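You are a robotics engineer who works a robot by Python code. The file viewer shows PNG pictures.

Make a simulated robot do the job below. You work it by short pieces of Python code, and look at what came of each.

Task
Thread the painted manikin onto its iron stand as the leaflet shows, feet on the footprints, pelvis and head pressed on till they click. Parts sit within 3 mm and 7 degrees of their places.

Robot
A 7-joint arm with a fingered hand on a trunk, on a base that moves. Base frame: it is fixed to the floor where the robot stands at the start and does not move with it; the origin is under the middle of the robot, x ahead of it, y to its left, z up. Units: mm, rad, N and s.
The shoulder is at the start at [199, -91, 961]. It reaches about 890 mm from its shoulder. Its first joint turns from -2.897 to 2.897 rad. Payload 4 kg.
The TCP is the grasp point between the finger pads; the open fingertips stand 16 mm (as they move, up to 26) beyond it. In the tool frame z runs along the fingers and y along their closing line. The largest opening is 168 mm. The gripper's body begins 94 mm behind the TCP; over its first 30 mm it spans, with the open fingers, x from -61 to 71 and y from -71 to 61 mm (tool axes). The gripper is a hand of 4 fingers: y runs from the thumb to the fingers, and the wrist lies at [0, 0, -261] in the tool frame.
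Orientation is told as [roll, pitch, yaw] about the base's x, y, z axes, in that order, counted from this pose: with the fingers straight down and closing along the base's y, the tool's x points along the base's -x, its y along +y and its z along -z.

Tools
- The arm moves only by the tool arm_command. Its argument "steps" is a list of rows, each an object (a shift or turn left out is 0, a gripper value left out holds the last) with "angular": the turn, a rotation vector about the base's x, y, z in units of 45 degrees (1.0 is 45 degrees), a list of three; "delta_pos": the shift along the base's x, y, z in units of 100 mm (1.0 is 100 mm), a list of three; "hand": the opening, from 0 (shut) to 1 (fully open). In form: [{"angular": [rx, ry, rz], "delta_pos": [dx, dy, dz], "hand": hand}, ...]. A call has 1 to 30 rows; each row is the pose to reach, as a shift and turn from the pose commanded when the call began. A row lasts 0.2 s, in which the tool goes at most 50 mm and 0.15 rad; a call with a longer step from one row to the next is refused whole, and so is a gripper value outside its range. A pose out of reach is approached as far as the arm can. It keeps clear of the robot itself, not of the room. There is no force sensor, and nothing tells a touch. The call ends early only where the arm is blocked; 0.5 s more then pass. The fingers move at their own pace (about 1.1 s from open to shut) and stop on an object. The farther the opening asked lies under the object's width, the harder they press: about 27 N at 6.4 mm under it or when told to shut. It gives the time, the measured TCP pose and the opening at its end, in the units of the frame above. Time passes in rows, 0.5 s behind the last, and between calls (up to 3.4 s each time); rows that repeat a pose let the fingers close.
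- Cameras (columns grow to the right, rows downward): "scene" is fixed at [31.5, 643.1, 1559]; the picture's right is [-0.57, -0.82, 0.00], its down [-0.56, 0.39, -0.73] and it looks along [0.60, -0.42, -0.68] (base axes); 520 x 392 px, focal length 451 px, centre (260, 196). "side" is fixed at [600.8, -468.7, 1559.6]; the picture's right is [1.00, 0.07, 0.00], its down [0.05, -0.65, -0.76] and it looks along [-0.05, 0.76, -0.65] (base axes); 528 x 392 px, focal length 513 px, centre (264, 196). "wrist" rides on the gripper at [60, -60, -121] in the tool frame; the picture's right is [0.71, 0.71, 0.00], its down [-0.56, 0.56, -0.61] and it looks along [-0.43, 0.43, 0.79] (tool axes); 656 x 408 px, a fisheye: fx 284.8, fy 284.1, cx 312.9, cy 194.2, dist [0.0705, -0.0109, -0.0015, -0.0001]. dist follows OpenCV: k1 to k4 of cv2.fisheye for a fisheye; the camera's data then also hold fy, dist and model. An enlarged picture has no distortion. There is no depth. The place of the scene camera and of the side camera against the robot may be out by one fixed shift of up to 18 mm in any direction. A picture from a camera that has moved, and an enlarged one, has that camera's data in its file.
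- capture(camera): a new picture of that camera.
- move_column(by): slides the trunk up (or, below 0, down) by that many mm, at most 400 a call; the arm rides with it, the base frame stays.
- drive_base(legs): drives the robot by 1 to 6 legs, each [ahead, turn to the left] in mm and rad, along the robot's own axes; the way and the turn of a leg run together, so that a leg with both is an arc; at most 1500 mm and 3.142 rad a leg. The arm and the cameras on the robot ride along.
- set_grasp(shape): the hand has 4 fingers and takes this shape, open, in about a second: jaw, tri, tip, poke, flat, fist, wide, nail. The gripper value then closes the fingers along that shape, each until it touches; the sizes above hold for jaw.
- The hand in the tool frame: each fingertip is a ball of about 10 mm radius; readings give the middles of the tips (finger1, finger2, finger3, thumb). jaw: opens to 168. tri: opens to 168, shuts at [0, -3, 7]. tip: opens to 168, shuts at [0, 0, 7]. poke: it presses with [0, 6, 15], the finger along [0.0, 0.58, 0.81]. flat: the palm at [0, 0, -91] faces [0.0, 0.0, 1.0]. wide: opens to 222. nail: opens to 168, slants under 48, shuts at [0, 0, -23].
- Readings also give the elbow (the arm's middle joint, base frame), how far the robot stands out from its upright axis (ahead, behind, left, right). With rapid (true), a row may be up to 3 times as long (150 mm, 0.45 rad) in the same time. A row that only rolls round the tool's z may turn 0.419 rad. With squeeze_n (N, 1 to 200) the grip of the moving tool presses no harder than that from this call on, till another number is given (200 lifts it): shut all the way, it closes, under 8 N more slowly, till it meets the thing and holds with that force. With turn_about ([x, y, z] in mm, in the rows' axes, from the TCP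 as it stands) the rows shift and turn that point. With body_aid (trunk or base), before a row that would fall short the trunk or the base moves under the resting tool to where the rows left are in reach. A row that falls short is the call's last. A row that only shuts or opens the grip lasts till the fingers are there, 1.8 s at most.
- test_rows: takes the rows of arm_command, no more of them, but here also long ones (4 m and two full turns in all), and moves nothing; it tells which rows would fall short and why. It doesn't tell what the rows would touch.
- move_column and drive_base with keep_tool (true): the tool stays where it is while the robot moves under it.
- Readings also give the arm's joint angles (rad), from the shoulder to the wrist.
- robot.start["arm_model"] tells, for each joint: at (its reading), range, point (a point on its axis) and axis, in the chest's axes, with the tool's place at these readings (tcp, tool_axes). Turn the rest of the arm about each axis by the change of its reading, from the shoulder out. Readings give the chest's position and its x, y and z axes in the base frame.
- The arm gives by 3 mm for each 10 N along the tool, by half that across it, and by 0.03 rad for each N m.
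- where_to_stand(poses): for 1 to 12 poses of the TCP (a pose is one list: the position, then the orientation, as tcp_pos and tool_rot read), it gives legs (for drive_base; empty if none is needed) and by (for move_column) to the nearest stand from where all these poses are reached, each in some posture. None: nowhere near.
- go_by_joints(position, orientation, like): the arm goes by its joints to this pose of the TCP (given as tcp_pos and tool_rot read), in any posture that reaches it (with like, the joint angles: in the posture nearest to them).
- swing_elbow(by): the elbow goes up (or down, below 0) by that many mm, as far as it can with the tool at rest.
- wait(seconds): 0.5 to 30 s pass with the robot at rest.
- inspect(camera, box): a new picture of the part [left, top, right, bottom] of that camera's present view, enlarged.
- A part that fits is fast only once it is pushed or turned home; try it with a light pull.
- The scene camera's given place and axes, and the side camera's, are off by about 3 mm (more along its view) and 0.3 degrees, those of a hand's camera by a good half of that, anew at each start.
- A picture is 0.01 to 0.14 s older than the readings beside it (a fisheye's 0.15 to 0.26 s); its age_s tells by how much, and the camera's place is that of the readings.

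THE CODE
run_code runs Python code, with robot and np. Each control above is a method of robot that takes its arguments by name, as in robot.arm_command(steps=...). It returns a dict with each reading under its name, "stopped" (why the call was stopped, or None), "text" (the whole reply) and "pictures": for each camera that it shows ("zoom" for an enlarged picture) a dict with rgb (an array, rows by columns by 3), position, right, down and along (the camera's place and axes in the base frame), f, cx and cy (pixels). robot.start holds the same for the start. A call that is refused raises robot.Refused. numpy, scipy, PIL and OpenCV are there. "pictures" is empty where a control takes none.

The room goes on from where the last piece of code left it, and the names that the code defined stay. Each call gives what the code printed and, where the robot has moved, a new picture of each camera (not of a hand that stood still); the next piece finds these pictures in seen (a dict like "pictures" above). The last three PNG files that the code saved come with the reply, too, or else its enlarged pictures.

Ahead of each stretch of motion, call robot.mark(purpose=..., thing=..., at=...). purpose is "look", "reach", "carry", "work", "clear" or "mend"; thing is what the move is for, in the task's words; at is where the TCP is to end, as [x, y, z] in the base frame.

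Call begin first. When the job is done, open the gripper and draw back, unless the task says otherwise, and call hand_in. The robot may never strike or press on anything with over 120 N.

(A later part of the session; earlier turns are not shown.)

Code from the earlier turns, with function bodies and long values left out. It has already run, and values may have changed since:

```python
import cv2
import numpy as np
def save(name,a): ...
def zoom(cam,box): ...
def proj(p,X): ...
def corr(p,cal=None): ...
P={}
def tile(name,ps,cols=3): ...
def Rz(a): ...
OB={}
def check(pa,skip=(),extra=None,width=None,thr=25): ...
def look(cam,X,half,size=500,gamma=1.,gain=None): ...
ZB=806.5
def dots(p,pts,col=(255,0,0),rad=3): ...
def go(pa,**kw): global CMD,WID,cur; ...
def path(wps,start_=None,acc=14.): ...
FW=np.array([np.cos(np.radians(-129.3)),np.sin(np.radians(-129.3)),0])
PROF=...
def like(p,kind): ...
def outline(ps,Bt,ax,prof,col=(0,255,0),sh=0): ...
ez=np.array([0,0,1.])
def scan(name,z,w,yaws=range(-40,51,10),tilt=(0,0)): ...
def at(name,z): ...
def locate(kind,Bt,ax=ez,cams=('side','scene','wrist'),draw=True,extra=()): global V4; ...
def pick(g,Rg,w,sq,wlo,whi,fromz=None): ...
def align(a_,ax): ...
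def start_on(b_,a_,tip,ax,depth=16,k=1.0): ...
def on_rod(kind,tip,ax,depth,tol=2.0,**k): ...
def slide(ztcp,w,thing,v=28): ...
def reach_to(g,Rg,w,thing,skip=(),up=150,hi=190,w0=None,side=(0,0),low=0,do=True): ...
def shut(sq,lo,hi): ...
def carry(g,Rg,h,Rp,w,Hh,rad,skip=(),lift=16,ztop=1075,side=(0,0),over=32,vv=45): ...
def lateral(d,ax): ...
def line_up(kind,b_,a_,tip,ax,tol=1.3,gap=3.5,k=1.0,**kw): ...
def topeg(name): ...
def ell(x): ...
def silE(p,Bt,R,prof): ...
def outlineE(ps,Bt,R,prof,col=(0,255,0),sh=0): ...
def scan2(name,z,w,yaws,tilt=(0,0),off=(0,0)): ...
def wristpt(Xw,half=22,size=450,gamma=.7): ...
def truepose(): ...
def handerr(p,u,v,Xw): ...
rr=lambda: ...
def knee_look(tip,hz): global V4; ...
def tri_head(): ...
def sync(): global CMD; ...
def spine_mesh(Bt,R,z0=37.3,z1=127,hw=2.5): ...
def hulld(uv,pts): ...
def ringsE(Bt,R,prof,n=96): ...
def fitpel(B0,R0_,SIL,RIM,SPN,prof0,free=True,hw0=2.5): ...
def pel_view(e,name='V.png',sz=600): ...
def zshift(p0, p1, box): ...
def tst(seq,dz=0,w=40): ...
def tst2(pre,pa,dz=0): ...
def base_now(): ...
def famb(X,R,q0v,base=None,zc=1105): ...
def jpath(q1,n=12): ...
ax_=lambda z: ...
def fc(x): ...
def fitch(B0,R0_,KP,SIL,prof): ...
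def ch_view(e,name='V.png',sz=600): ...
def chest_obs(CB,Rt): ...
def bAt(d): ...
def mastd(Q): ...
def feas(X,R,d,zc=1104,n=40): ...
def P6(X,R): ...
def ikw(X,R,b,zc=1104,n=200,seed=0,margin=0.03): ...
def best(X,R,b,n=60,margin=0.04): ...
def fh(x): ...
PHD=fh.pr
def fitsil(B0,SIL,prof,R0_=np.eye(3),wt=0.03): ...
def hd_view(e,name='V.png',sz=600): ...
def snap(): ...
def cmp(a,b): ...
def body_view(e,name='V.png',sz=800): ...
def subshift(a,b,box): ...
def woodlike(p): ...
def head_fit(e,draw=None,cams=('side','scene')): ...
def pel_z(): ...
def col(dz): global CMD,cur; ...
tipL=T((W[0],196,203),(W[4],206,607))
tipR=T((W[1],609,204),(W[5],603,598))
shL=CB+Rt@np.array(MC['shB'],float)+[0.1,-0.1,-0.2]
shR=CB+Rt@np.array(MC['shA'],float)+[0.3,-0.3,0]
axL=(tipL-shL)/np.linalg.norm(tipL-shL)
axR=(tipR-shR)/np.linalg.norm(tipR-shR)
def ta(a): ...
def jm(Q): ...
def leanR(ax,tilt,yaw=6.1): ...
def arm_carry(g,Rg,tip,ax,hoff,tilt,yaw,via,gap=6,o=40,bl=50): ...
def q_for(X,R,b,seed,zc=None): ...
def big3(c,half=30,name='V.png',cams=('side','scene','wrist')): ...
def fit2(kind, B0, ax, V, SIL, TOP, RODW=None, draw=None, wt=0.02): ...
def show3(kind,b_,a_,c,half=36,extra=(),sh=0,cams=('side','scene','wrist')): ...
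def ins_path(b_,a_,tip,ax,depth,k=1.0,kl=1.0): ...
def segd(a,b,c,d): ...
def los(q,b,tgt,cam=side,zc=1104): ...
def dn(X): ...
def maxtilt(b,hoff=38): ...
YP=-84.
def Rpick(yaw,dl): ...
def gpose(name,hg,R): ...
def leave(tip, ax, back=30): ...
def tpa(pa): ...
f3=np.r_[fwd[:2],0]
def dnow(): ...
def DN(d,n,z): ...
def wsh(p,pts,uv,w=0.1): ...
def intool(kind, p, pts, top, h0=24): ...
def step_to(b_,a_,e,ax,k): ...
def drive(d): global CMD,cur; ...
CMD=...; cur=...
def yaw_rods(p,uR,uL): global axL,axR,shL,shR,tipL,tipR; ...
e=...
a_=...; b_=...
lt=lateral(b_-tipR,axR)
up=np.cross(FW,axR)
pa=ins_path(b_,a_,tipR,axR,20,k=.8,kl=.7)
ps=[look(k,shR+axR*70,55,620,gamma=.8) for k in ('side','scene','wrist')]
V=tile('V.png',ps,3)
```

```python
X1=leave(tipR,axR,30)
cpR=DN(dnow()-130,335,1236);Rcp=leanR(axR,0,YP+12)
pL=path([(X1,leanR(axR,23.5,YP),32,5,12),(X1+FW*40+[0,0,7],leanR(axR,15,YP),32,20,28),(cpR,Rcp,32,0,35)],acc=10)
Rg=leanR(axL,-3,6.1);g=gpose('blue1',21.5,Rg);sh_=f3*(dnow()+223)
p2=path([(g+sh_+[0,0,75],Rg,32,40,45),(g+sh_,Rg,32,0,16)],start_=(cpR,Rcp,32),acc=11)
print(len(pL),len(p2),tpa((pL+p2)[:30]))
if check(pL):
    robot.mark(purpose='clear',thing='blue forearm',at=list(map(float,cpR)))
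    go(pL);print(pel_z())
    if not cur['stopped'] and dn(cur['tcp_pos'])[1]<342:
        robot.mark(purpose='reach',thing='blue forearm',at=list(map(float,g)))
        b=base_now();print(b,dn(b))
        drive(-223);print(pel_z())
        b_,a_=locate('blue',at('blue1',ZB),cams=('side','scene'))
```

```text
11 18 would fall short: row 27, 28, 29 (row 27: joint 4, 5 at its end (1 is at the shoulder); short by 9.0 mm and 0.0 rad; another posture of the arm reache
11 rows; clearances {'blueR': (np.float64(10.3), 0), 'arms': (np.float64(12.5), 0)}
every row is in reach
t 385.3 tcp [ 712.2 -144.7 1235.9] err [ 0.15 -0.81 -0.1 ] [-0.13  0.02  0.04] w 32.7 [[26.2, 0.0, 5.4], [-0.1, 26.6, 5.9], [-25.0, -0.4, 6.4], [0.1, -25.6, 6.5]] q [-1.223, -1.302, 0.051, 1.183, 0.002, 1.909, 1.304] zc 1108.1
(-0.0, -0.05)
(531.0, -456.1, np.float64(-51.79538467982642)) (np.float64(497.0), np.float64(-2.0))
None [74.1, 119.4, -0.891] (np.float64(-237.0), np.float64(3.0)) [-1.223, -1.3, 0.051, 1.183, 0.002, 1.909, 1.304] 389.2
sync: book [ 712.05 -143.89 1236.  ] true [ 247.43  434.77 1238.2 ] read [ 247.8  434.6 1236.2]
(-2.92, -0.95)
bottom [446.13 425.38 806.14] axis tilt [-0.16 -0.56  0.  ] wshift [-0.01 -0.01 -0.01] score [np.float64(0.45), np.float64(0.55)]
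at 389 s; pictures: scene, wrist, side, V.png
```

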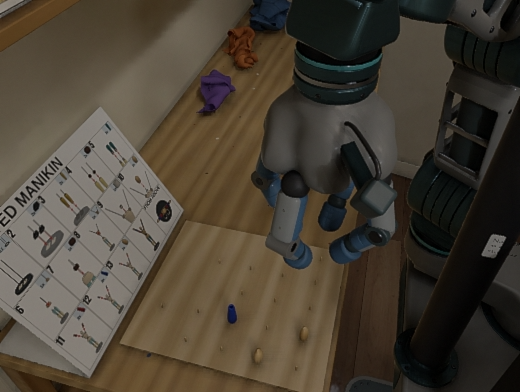

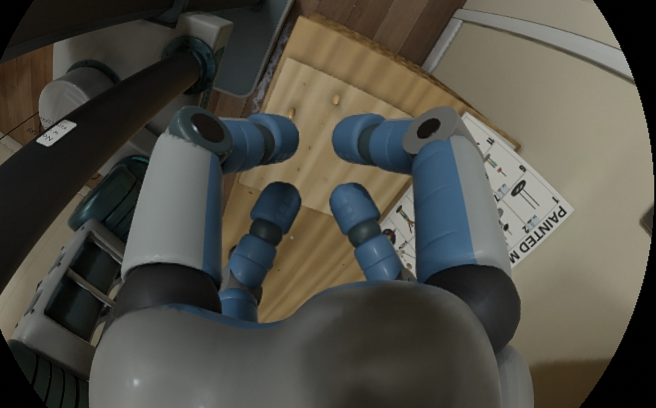

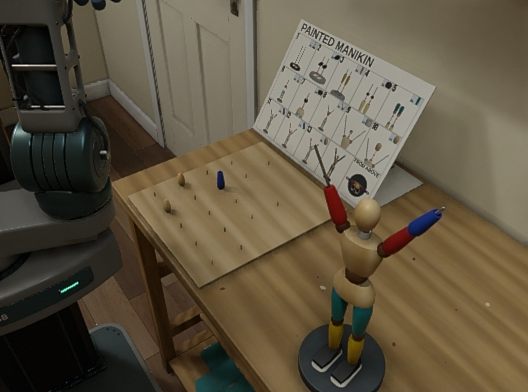

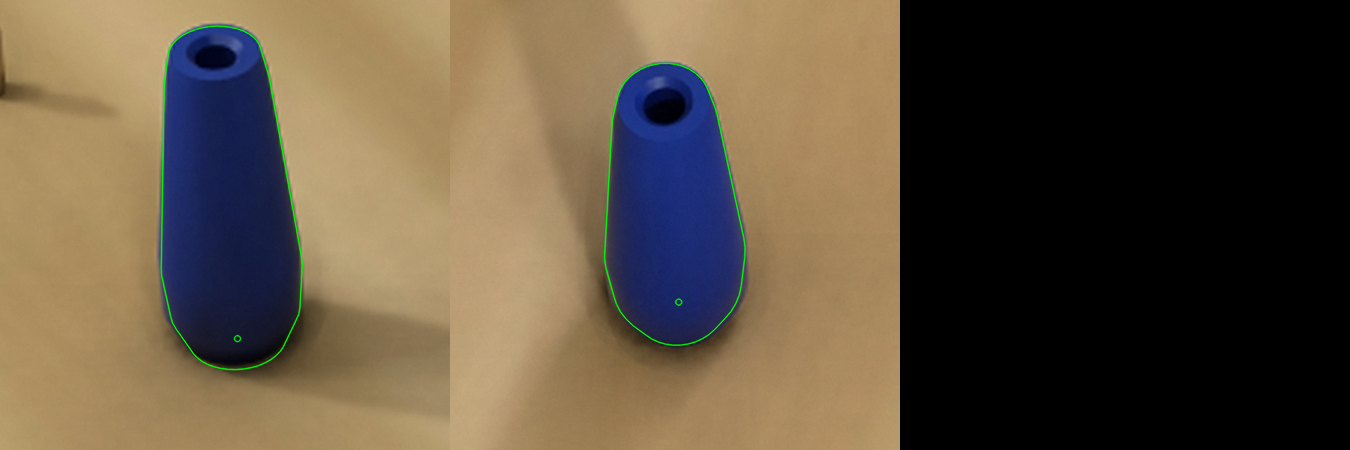

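```python
P['blue1'][:2]=[445.9,425.4]
def RpickL(yaw,dl): return Rz(yaw-6.1)@leanR(axL,-dl,6.1)
for y in (6.1,-20,-60,-84):
  for dl in (3,0):
    Rg=RpickL(y,dl);g=gpose('blue1',21.5,Rg)
    for nm,w in (('direct',[]),('out first',[(np.r_[g[:2]-f3[:2]*30,1150],RpickL((y-72)/2,0),32,70,45)])):
        pa=path(w+[(g+[0,0,75],Rg,32,40,45),(g,Rg,32,0,16)],acc=11);print(y,dl,nm,len(pa),tpa(pa)[:110])
```

```text
6.1 3 direct 18 would fall short: row 16, 17, 18 (row 16: joint 4, 5 at its end (1 is at the shoulder); short by 9.0 mm and 0.
6.1 3 out first 18 every row is in reach
6.1 0 direct 18 every row is in reach
6.1 0 out first 18 every row is in reach
-20 3 direct 16 every row is in reach
-20 3 out first 18 every row is in reach
-20 0 direct 16 every row is in reach
-20 0 out first 18 every row is in reach
-60 3 direct 16 every row is in reach
-60 3 out first 18 every row is in reach
-60 0 direct 16 every row is in reach
-60 0 out first 18 every row is in reach
-84 3 direct 16 every row is in reach
-84 3 out first 18 every row is in reach
-84 0 direct 16 every row is in reach
-84 0 out first 18 every row is in reach
at 389 s; pictures: scene, wrist, side
```

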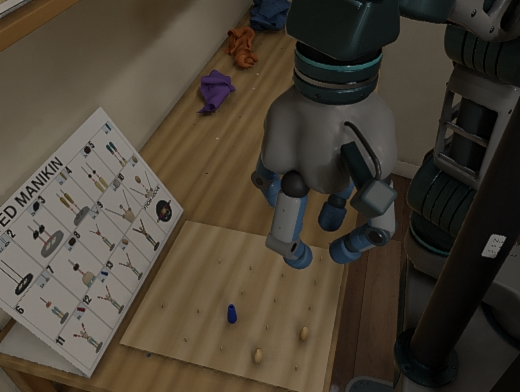

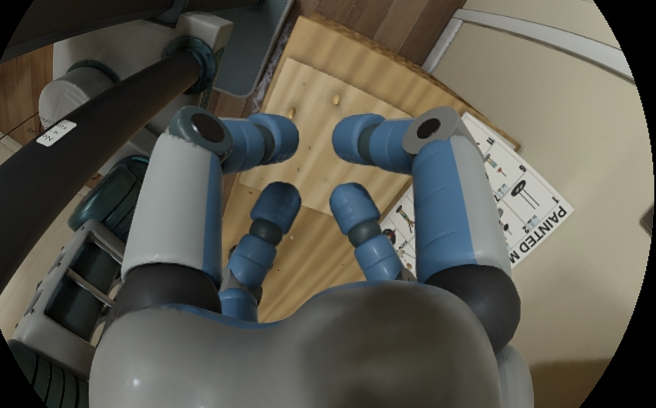

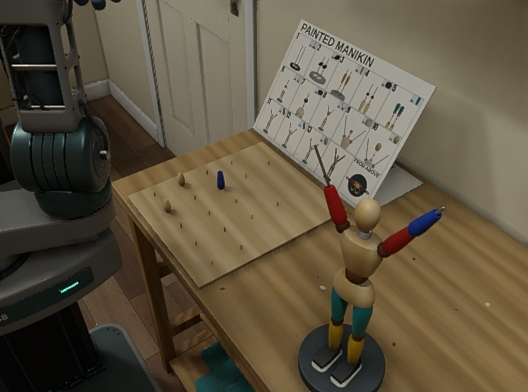

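```python
Rg=RpickL(-20,3);g=gpose('blue1',21.5,Rg)
pa=path([(g+[0,0,75],Rg,32,40,45),(g,Rg,32,0,16)],acc=11)
if check(pa):
    robot.mark(purpose='reach',thing='blue forearm',at=list(map(float,g)))
    go(pa);print(pel_z());axc=ez
    ps=[look('wrist',at('blue1',ZB+25),36,620,gamma=.75),look('scene',(tipR+shR)/2+[0,0,10],60,620,gamma=.8),look('side',tipL-axL*25,40,620,gamma=.8)]
    for p in ps[1:]: dots(p,[tipR,tipL],(255,0,255))
    V=tile('V.png',ps,3)
```

```text
16 rows; clearances {'blue1': (np.float64(6.8), 15), 'board': (np.float64(7.9), 15)}
every row is in reach
t 393.1 tcp [446.1 426.  835.3] err [0.04 0.93 0.31] [ 0.15 -0.04 -0.21] w 32.7 [[26.2, 0.0, 5.4], [-0.1, 26.6, 5.9], [-25.0, -0.4, 6.4], [0.1, -25.6, 6.5]] q [-0.684, -1.319, 0.7, 1.714, -0.052, 0.693, -0.072] zc 1107.4
(-2.92, 0.85)
at 393 s; pictures: scene, wrist, side, V.png
```

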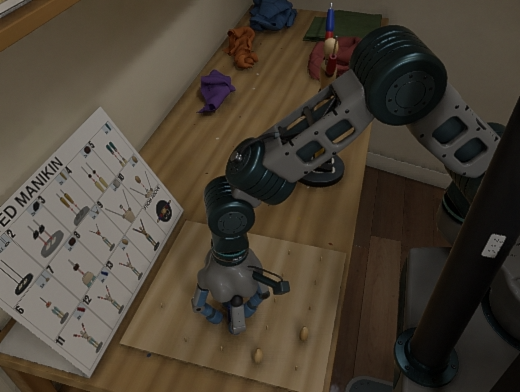

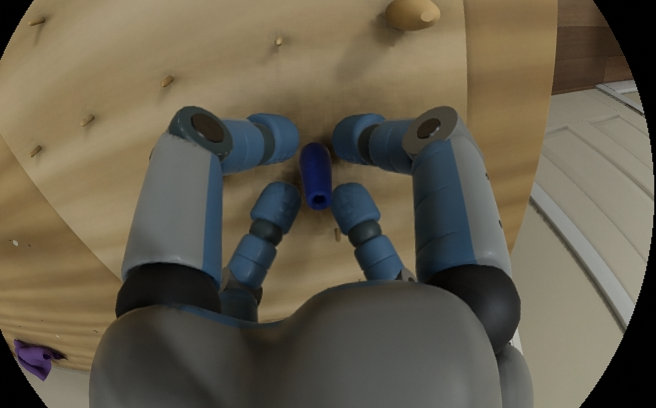

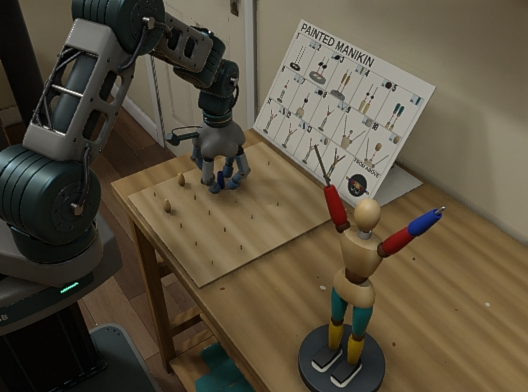

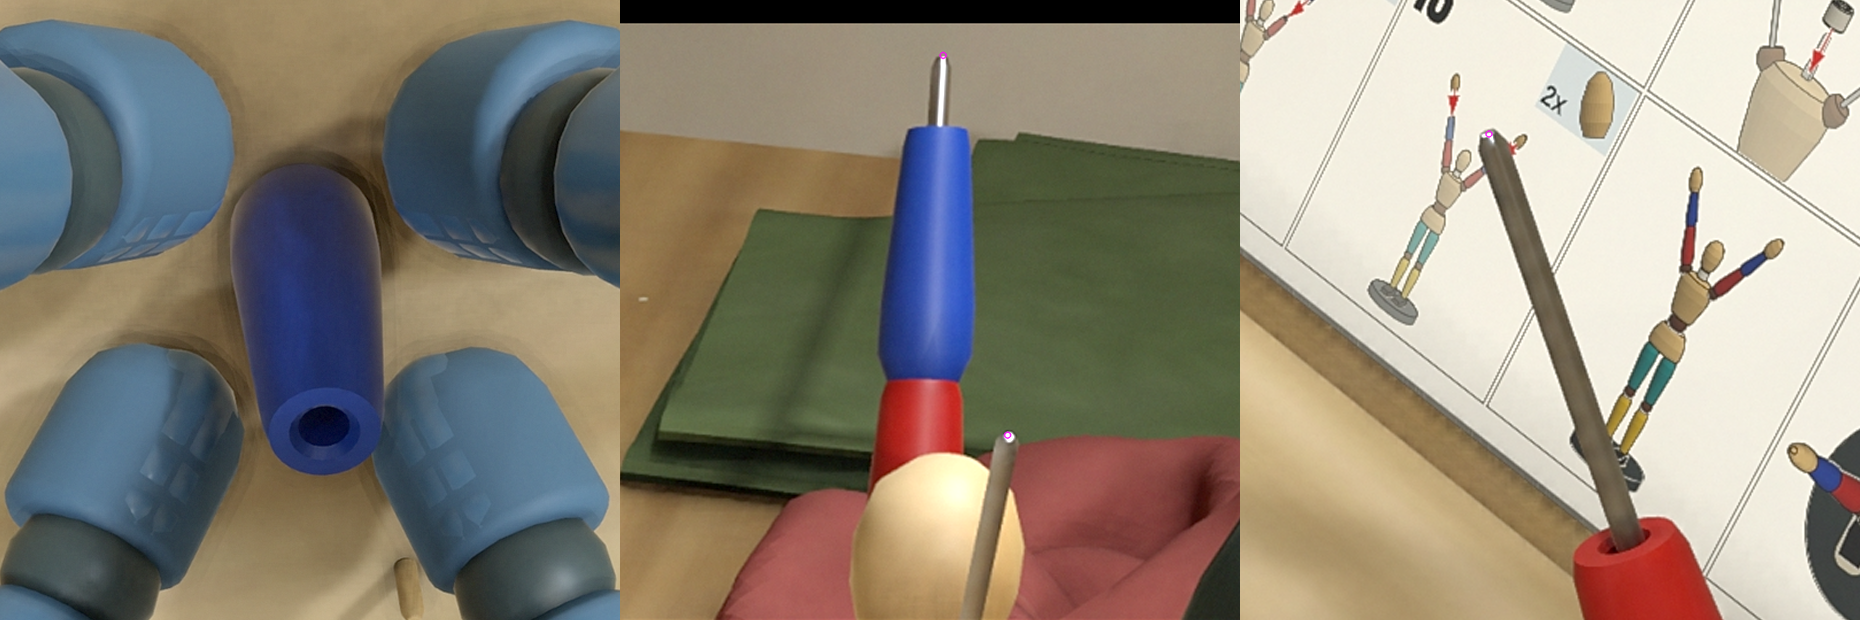

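```python
pa,h,Rp=arm_carry(g,Rg,tipL,axL,29,26,6.1,via=[535,225,1180],gap=8,o=42)
exb=np.array([[0,0,z,9.1] for z in (-12,-4,6,14,20)])
ok=check(pa,skip=('blue1','board'),extra=exb,width=16)
if ok and shut(3,11,21):
    print('rr',rr());topeg('blue1')
    robot.mark(purpose='carry',thing='blue forearm',at=list(map(float,h)))
    go(pa);print(rr(),pel_z());axc=axL
    V=big3(tipL+axL*27,33)
```

```text
24 rows; clearances {'board': (np.float64(5.4), 0), 'arms': (np.float64(5.8), 23)}
would fall short: row 13 (row 13: the arm can't take that pose from this posture; short by 7.0 mm and 0.0 rad; another posture of the arm reaches the last pose; with body_aid the robot looks for a place from which the rows are in reach)
at 393 s; pictures: scene, wrist, side
```

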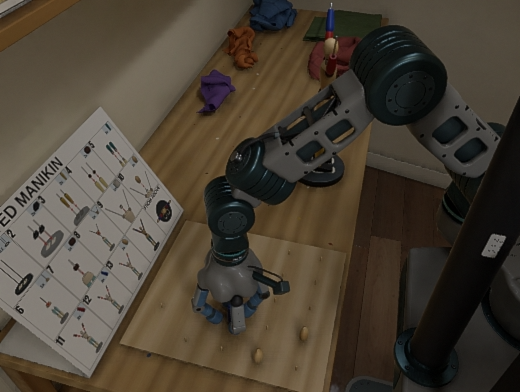

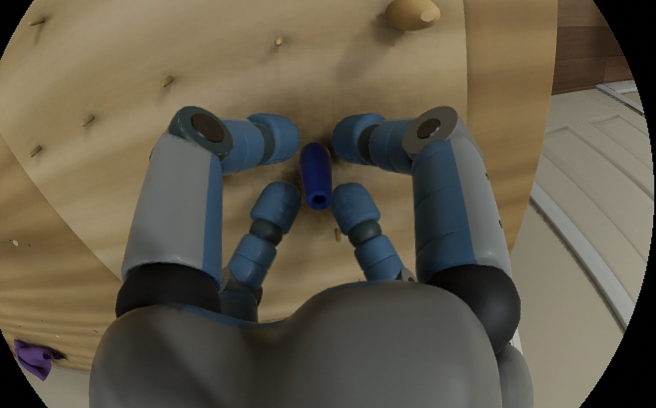

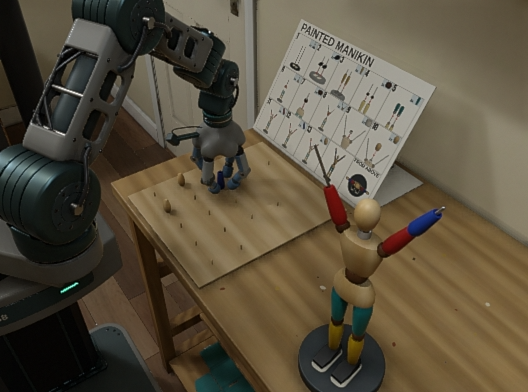

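```python
def find_carry(g,Rg,hoff,tilt,gap):
    for via in ([545,215,1180],[520,215,1185],[535,200,1170],[500,240,1190],[555,200,1190],[520,190,1165],[490,220,1170]):
        pa,h,Rp=arm_carry(g,Rg,tipL,axL,hoff,tilt,6.1,via=via,gap=gap,o=42);t_=tpa(pa);print(via,len(pa),t_[:90])
        if t_.startswith('every'): return pa,h,Rp
r_=find_carry(g,Rg,29,26,8)
if r_:
  pa,h,Rp=r_
  ok=check(pa,skip=('blue1','board'),extra=exb,width=16)
  if ok and shut(3,11,21):
    print('rr',rr());topeg('blue1')
    robot.mark(purpose='carry',thing='blue forearm',at=list(map(float,h)))
    go(pa);print(rr(),pel_z());axc=axL
    V=big3(tipL+axL*27,33)
```

```text
[545, 215, 1180] 23 would fall short: row 13 (row 13: the arm can't take that pose from this posture; short by
[520, 215, 1185] 24 every row is in reach
24 rows; clearances {'board': (np.float64(5.4), 0), 'arms': (np.float64(5.8), 23)}
every row is in reach
t 395.0 tcp [446.  425.9 835.2] err [-0.06  0.83  0.21] [ 0.   -0.11 -0.09] w 12.1 [[17.6, 0.3, 6.6], [-0.2, 16.9, 5.6], [-15.3, -0.3, 7.5], [0.4, -15.2, 7.6]] q [-0.686, -1.318, 0.702, 1.712, -0.052, 0.695, -0.07] zc 1107.4
rr 16.25298579095915
t 398.3 tcp [ 508.8  242.3 1142.9] err [-110.05  179.49  -87.09] [16.75 20.37 -3.17] w 12.8 [[16.3, 0.3, 5.7], [-0.2, 16.9, 5.6], [-14.9, 0.6, 5.6], [0.4, -15.2, 7.6]] q [-0.668, -0.831, -0.017, 1.602, -0.424, 1.557, -0.585] zc 1107.4
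15.830320445886596 (2.92, -1.0)
Traceback (most recent call last):
  File "code218", line 13, in <module>
    V=big3(tipL+axL*27,33)
  File "code178", line 2, in big3
    ps=[look(k,c,half if k!='side' else half*.7,620,gamma=.75) if k!='side' else look(k,c-axc*half*.5,half*.7,620,gamma=.75) for k in cams]
        ~~~~^^^^^^^^^^^^^^^^^^^^^^^^^^^^^^^^^^^^^^^^^^^^^^^^^^
  File "code18", line 13, in look
    return crop(zoom(cam,box),X,half,size,gamma,gain)
                ~~~~^^^^^^^^^
  File "code2", line 5, in zoom
    return robot.inspect(camera=cam,box=box)['pictures']['zoom']
           ~~~~~~~~~~~~~^^^^^^^^^^^^^^^^^^^^
Refused: -46 is not a number from 0 to 656
at 398 s; pictures: scene, wrist, side, 1486_zoom.png, 1487_zoom.png, 1488_zoom.png
```

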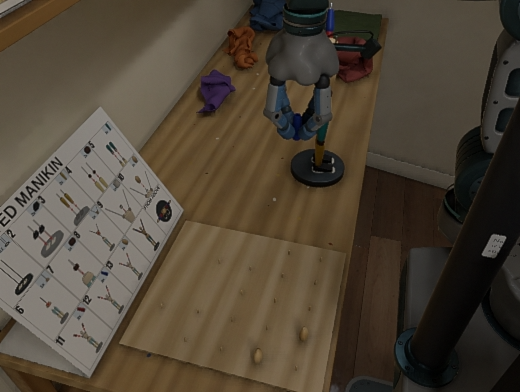

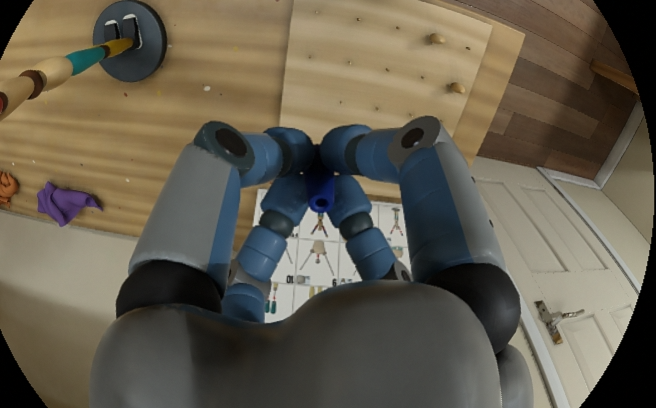

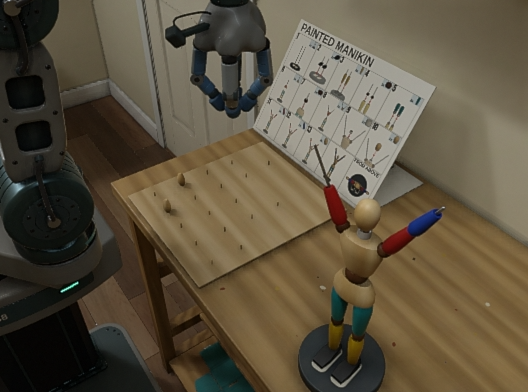

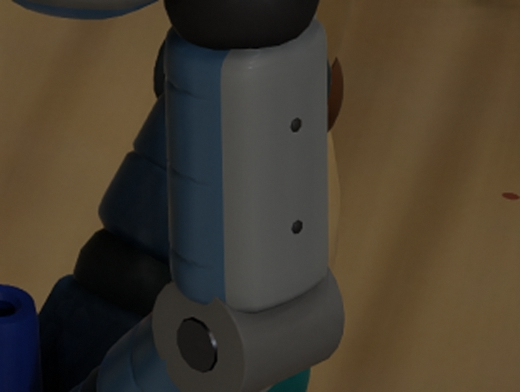

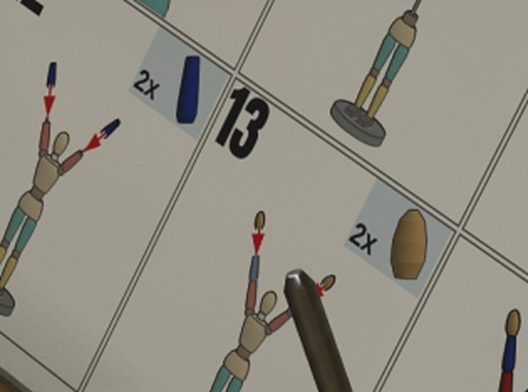

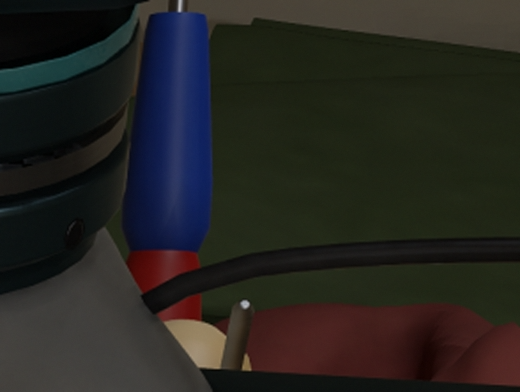

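```python
print(cur['text'][:600])
CMD=sync();X,R=CMD
def rest_carry(h,Rp,tilt,vias):
    out=np.r_[axL[:2]/np.linalg.norm(axL[:2]),0]
    for via,tl in vias:
        w=[(via,leanR(axL,tl,6.1),0,40,35)] if via is not None else []
        pa=path(w+[(h+out*42+[0,0,6],leanR(axL,tilt*.74,6.1),0,25,30),(h+[0,0,4],Rp,0,3,12),(h,Rp,0,0,6)],acc=10);t_=tpa(pa);print(via,tl,len(pa),t_[:120])
        if t_.startswith('every'): return pa
ps=[look('wrist',X-[0,0,5],36,620,gamma=.6)];V=tile('V.png',ps,1)
pa=rest_carry(h,Rp,26,[(None,0),([540,190,1200],3),([550,200,1200],0),([530,170,1200],5)])
```

```text
time_s: 398.3
tcp_pos: [508.8, 242.3, 1142.9]
tool_rot: [0.005, 0.004, 0.05]
width: 12.8
shape: jaw
fingertips: [[16.3, 0.3, 5.7], [-0.2, 16.9, 5.6], [-14.9, 0.6, 5.6], [0.4, -15.2, 7.6]]
joint angles: [-0.668, -0.831, -0.017, 1.602, -0.424, 1.557, -0.585]
elbow: [299.5, 53.2, 1372.3]
out of reach, approached as far as the arm can: row 13 (row 13: the arm can't take that pose from this posture; short by 6.0 mm and 0.0 rad)
joints allow a turn about the tool's z of: [4.014, -3.142]
trunk travel left (down, up): [-592.0, -2.0]
robot x, y, heading: [74.3, 119.2, -0.891]
stands out: [263.0, 259.0,
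sync: book [ 618.85   62.81 1229.99] true [ 510.92  241.18 1143.27] read [ 508.8  242.3 1142.9]
None 0 13 every row is in reach
at 398 s; pictures: scene, wrist, side, V.png
```

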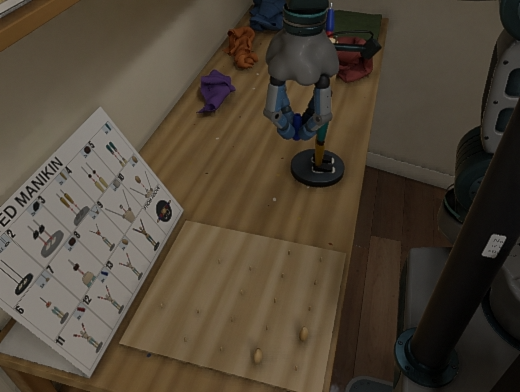

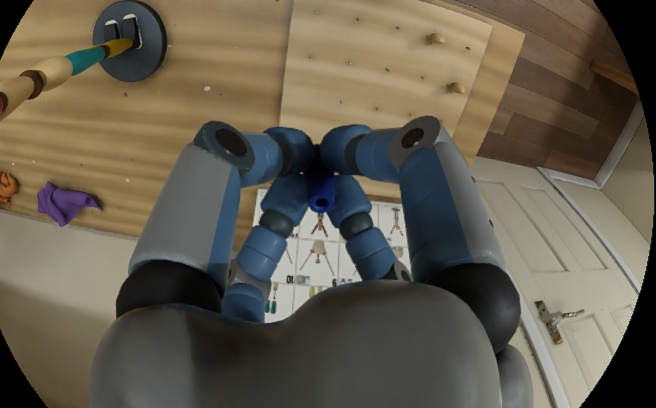

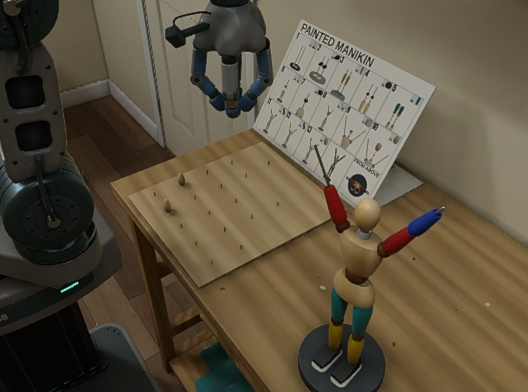

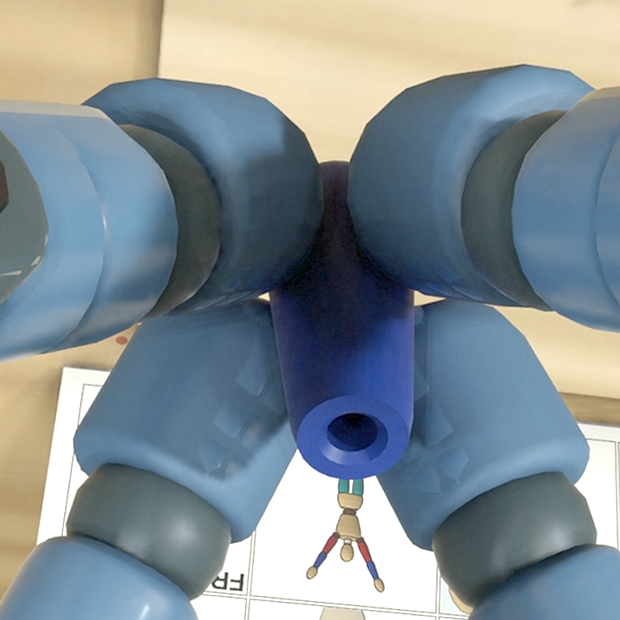

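```python
bT,aT=intool('blue',V[0],[(271,300),(290,415),(414,300),(413,420),(335,160),(353,478)],(353,437),h0=21.5)
Rp=leanR(axL,26,6.1);print(ta(Rp@aT));Rp=align(Rp@aT,axL)@Rp;print(ta(-Rp[:,2]))
h=tipL+axL*8-Rp@bT
pa=rest_carry(h,Rp,26,[(None,0),([540,190,1200],3),([550,200,1200],0),([530,170,1200],5)])
if pa and check(pa,extra=exb,width=16):
    robot.mark(purpose='carry',thing='blue forearm',at=list(map(float,h)))
    go(pa);print(rr(),pel_z());axc=axL
    V=big3(tipL+axL*27,33)
```

```text
in tool [ 0.71  0.39 28.25] [ 0.01  0.03 -1.  ] tilt 2.0 res [-0.  -0.2  0.1 -0.  -0.  -0.1  0.1 -0.1  0.1  0.2  0.1]
(np.float64(27.692728406340223), np.float64(140.12375603257973))
(np.float64(26.2965408539497), np.float64(144.56531843070886))
None 0 13 every row is in reach
13 rows; clearances {'arms': (np.float64(5.0), 12)}
every row is in reach
t 401.4 tcp [ 620.5   63.2 1229.2] err [ 1.11  1.17 -0.4 ] [-0.03 -0.09 -0.22] w 12.6 [[16.3, 0.3, 5.7], [-0.1, 18.6, 7.0], [-15.1, -0.5, 7.1], [0.4, -15.2, 7.6]] q [-0.115, -1.091, 0.398, 0.764, -1.26, 1.958, -0.178] zc 1107.4
16.304141860628093 (0.12, -0.25)
at 401 s; pictures: scene, wrist, side, V.png
```

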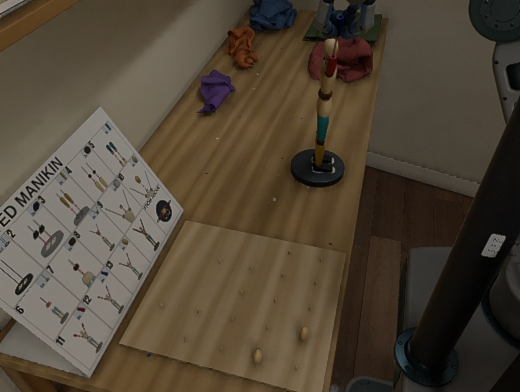

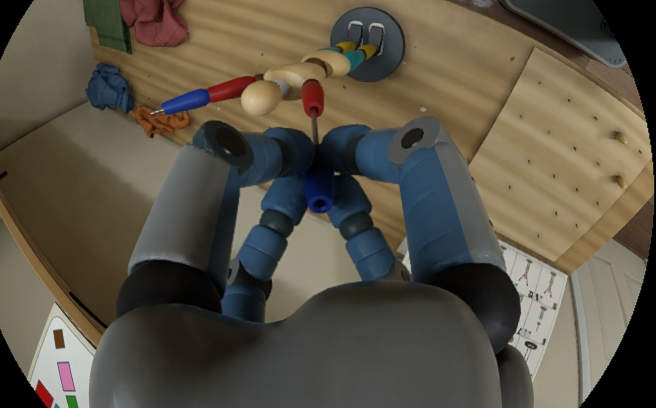

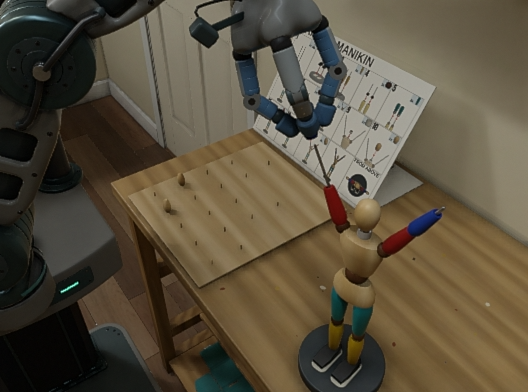

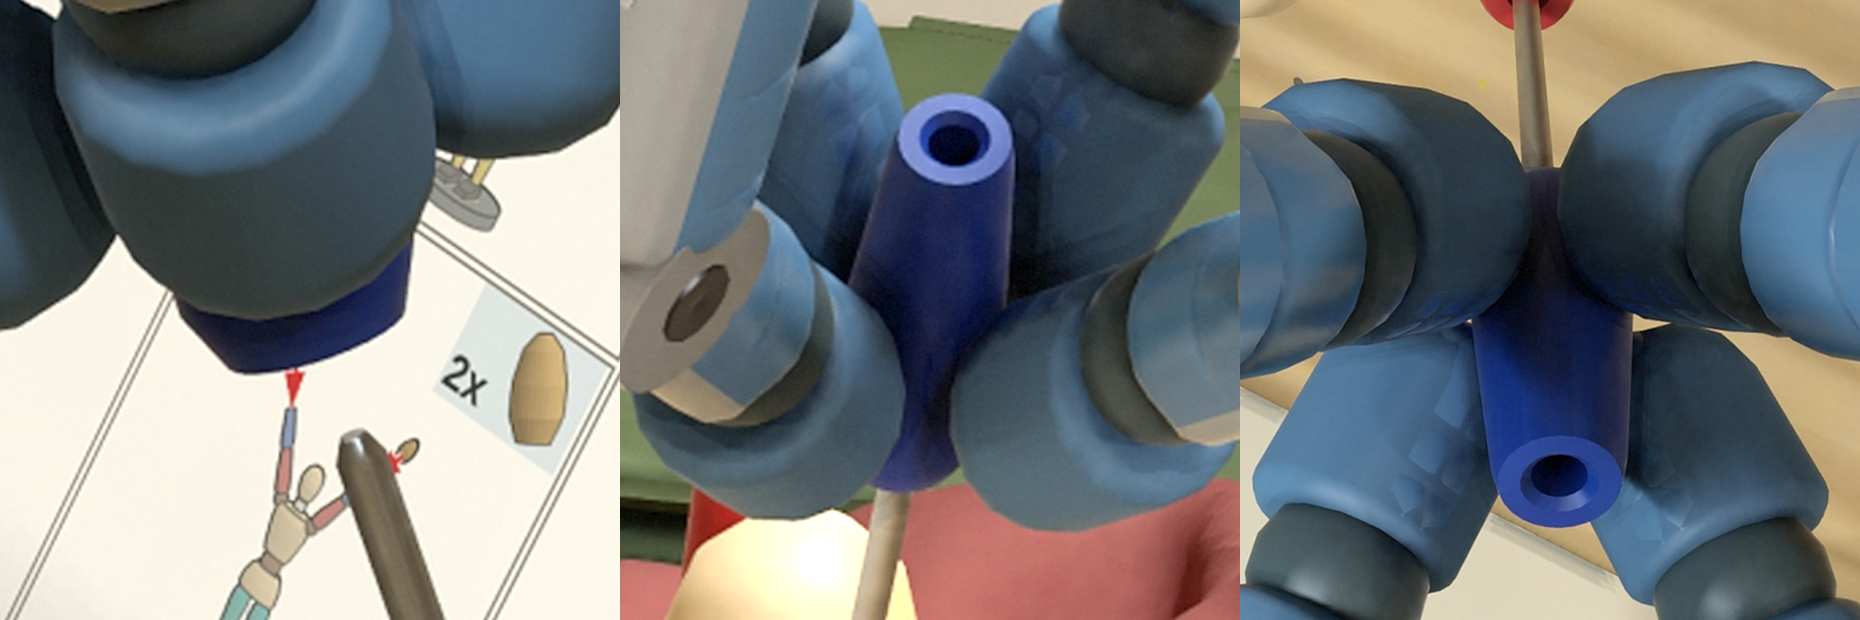

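```python
b_,a_=fit2('blue',tipL+axL*8,axL,V,
 {0:[(229,368),(404,316),(260,373),(300,367),(350,350),(180,310),(412,245)],1:[(876,485),(900,492),(930,488),(952,468),(850,280),(890,160),(1014,160),(1007,290)],2:[(1473,325),(1492,460),(1632,320),(1627,460),(1543,168),(1560,527)]},
 {1:(954,139),2:(1560,481)},RODW=(tipL,axL,[(1537,160),(1527,10)]))
lt=lateral(b_-tipL,axL);up=np.cross(FW,axL);print(lt,'FW',lt@FW,'inplane',lt@up,up,(b_-tipL)@axL,np.degrees(np.cross(a_,axL)))
print(proj(corr(V[0]),[tipL,tipL-axL*12]),proj(corr(V[1]),[tipL,tipL-axL*20]))
```

```text
bottom [ 628.62   56.1  1202.79] axis (np.float64(27.151063569245178), np.float64(140.84765551505103)) wshift [-0.21  0.85 -0.27] rms 0.35 [ 0.1  0.5 -0.5 -0.5 -0.4  0.3  0.6 -0.1  0.2  0.5  0.2 -0.  -0.6 -0.   0.2  0.2 -0.5  0.2 -0.1 -0.  -0.2  0.1 -0.   0.3 -0.1  0.5  0.6]
[-0.5   1.24 -0.61] FW -0.639692186457117 inplane 1.321278122520073 [-0.68  0.56 -0.47] 7.407848676754402 [-0.04 -1.    0.31]
[[354.39 437.99]
 [404.5  582.49]] [[895.29 477.64]
 [870.89 595.47]]
at 401 s; pictures: none, as the robot has not moved
```

```python
pa=ins_path(b_,a_,tipL,axL,20,k=.5,kl=.65);print(len(pa),tpa(pa))
if tpa(pa).startswith('every'):
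    robot.mark(purpose='carry',thing='blue forearm',at=list(map(float,pa[-1][0])))
    go(pa);print(pel_z());e2=tipL-axL*20
    show3('blue',e2,axL,e2+axL*18,40,extra=[tipL+axL*s for s in (-50,-40,-30,0)])
```

```text
6 every row is in reach
t 403.1 tcp [ 628.4   53.3 1205.7] err [-1.23 -0.05 -0.01] [0.42 0.14 0.22] w 12.5 [[18.3, 0.5, 5.3], [-0.1, 18.6, 7.0], [-15.1, -0.5, 7.1], [0.4, -15.2, 7.6]] q [0.038, -1.236, 0.525, 0.641, -1.29, 1.943, -0.161] zc 1105.6
(0.12, -0.25)
at 403 s; pictures: scene, wrist, side, V.png
```

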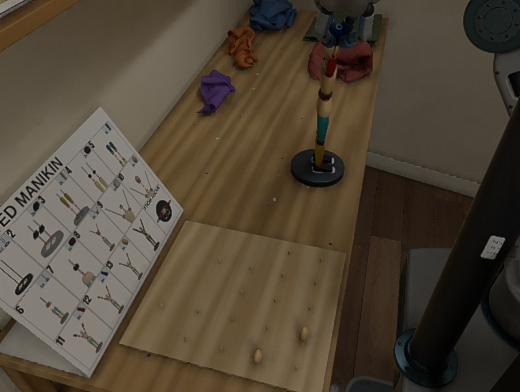

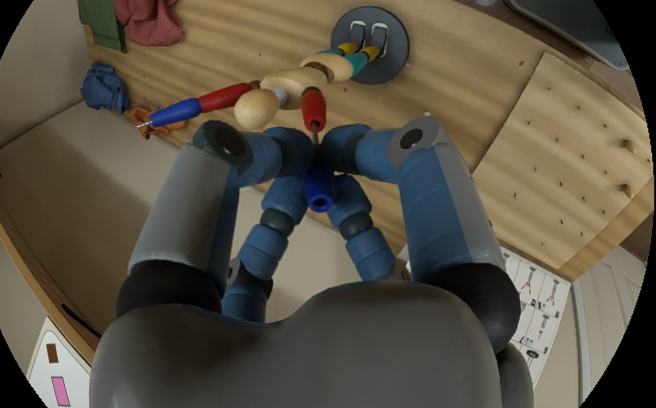

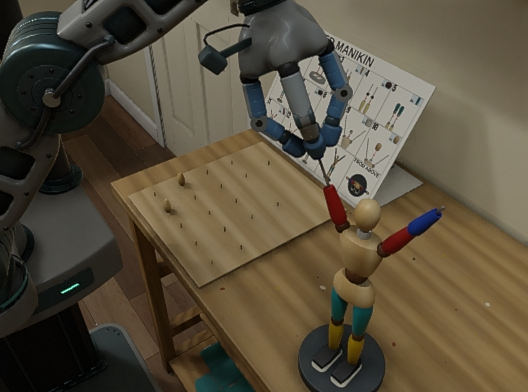

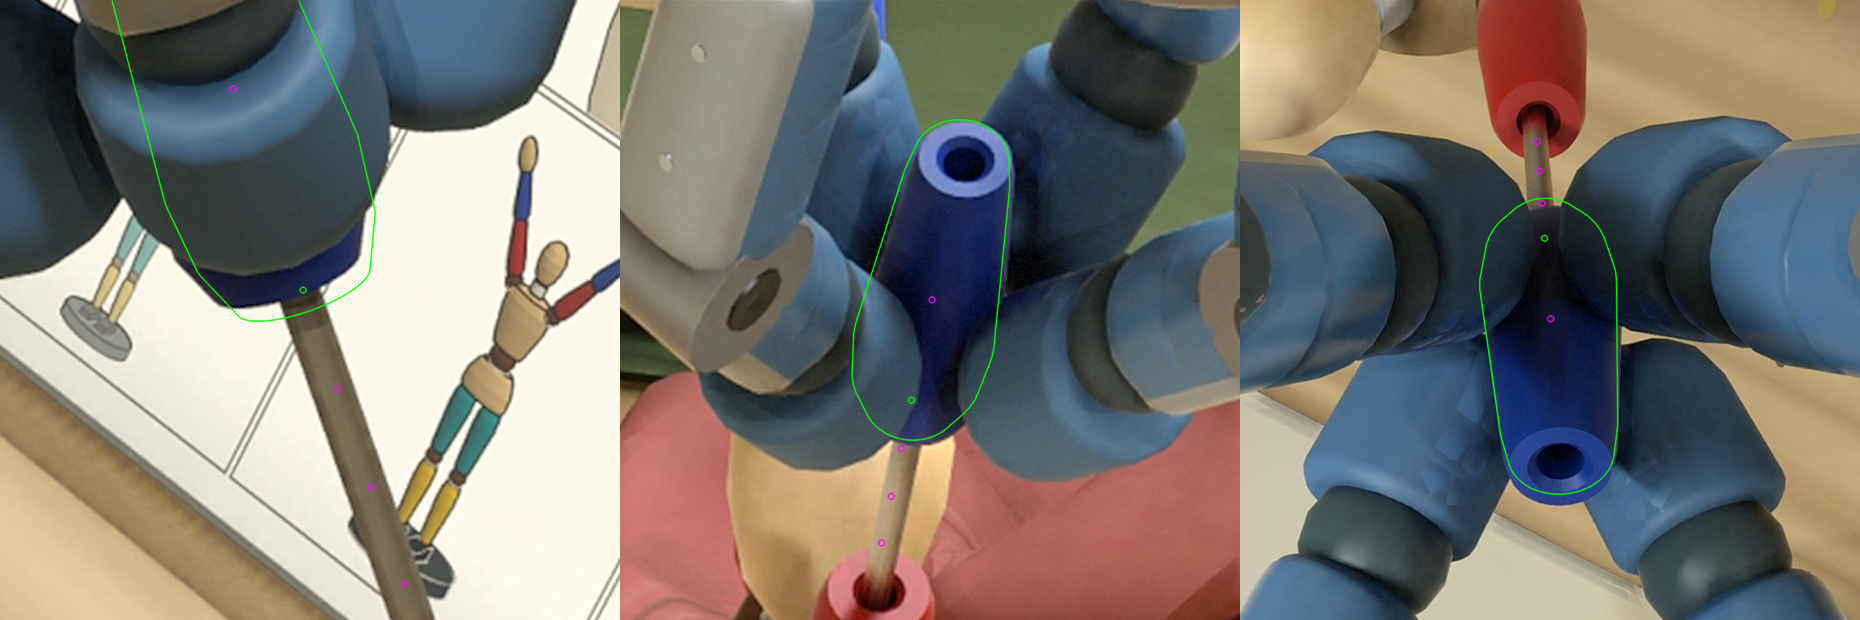

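```python
robot.mark(purpose='clear',thing='blue forearm',at=list(map(float,CMD[0])))
go([(CMD[0],CMD[1],32)])
print(pel_z());OB['blueL']=[(shL+axL*53,shL+axL*100,9)]
ps=[look(k,shL+axL*70,55,620,gamma=.8) for k in ('side','scene','wrist')];tile('V1.png',ps,3)
ps=[look(k,at(n,ZB+16),24,450,gamma=.8) for n in ('hand1','hand2') for k in ('side','scene')];V=tile('V.png',ps,4)
```

```text
t 404.1 tcp [ 628.5   53.4 1205.9] err [-1.13  0.05  0.19] [0.31 0.12 0.12] w 32.0 [[26.0, 0.0, 5.9], [0.6, 25.7, 6.7], [-24.3, 0.0, 6.5], [-0.2, -24.8, 6.7]] q [0.037, -1.234, 0.524, 0.641, -1.29, 1.944, -0.161] zc 1105.6
(0.12, -0.25)
at 404 s; pictures: scene, wrist, side, V1.png, V.png
```

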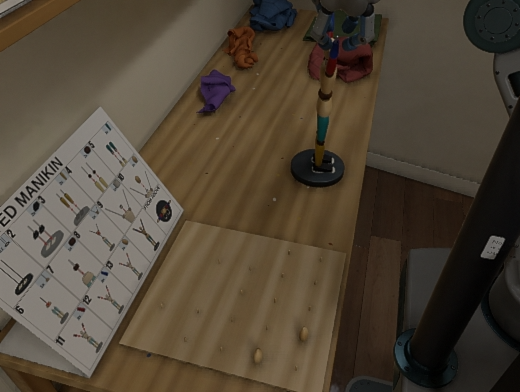

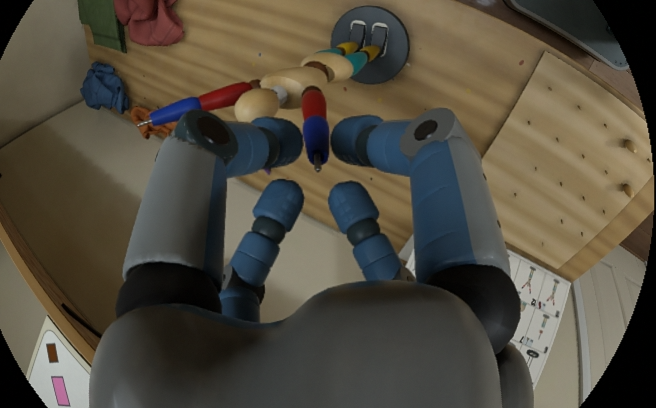

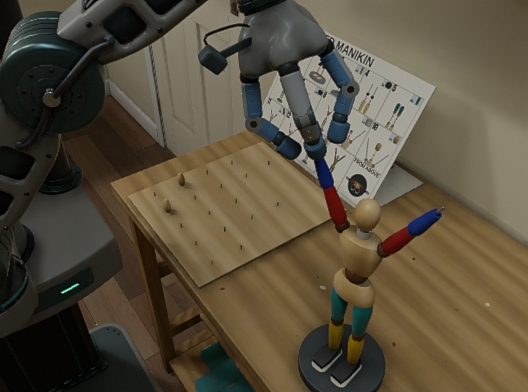

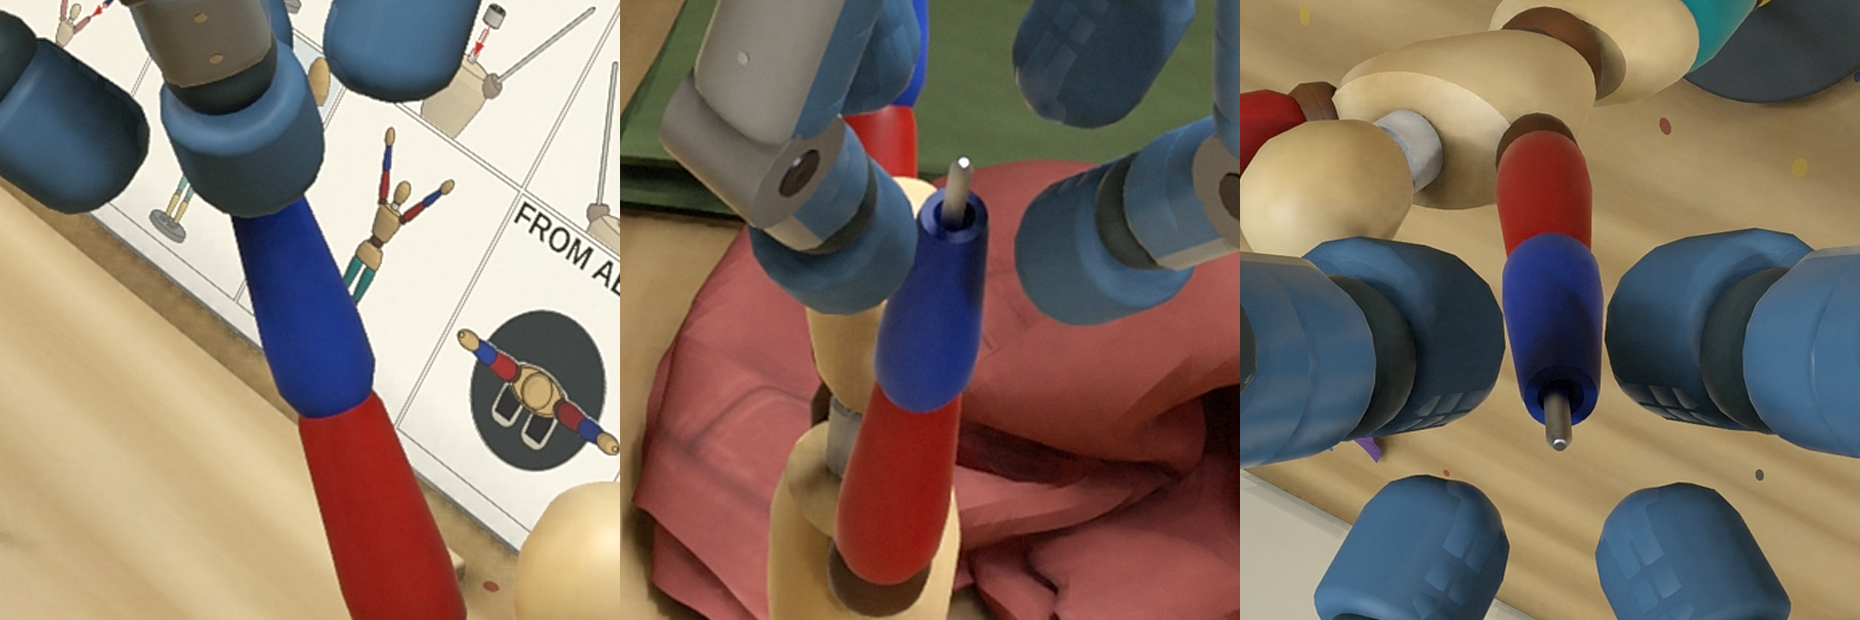

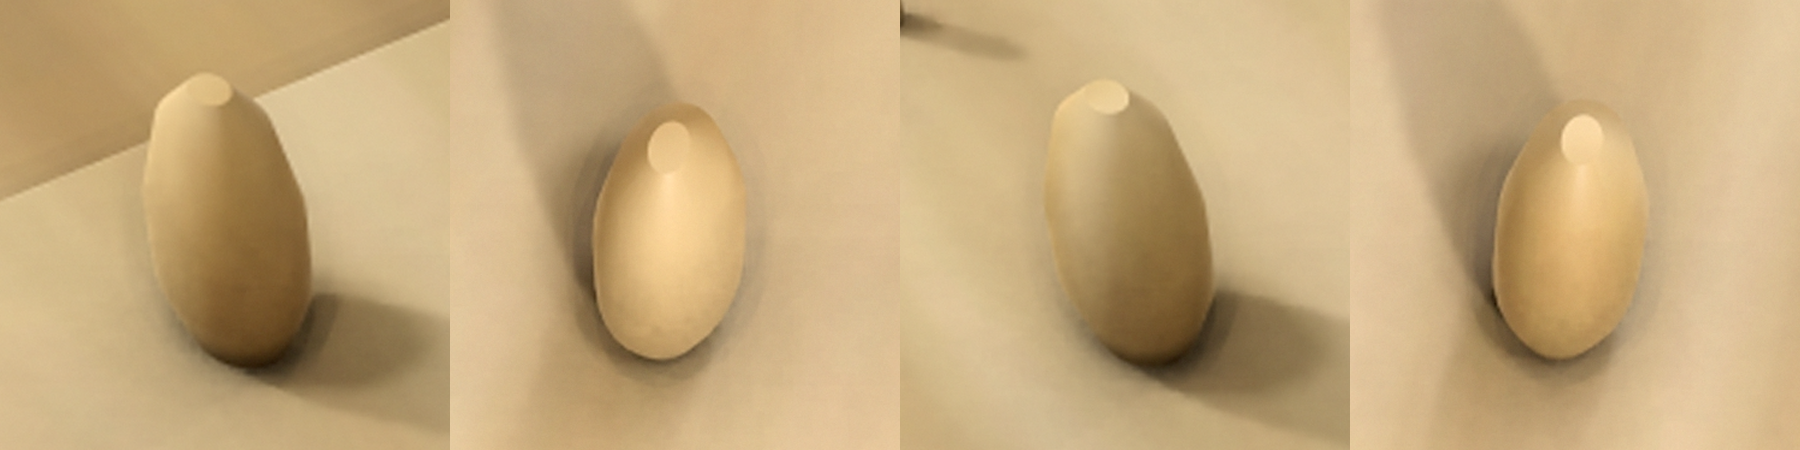

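```python
ps=[look(k,at(n,ZB+16),22,900,gamma=.9) for n in ('hand1','hand2') for k in ('side','scene')];VH=tile('V1.png',ps,2)
def zz(cam,box,s=900):
    p=zoom(cam,box);im=p['rgb'].astype(np.float32);im=np.clip(im*1.35,0,255);k=s/max(im.shape[:2]);return cv2.resize(im,None,fx=k,fy=k,interpolation=cv2.INTER_CUBIC)
def side_by(name,ims):
    H=max(i.shape[0] for i in ims);o=np.zeros((H,sum(i.shape[1] for i in ims),3));x=0
    for i in ims: o[:i.shape[0],x:x+i.shape[1]]=i;x+=i.shape[1]
    save(name,np.clip(o,0,255))
side_by('V2.png',[zz('scene',[150,192,182,230]),zz('scene',[126,212,166,256])])
print(PHD)
```

```text
[(np.float64(0.0), np.float64(6.978830683102609), np.float64(6.978830683102609)), (np.float64(6.070090690165617), np.float64(12.231588513482247), np.float64(12.231588513482247)), (np.float64(18.102747537231895), np.float64(15.60811216120811), np.float64(15.60811216120811)), (np.float64(27.027910760364332), np.float64(16.055538924988834), np.float64(16.055538924988834)), (np.float64(37.21658550084688), np.float64(12.619741323079753), np.float64(12.619741323079753)), (np.float64(43.0), np.float64(5.0), np.float64(5.0))]
at 404 s; pictures: V1.png, V2.png
```

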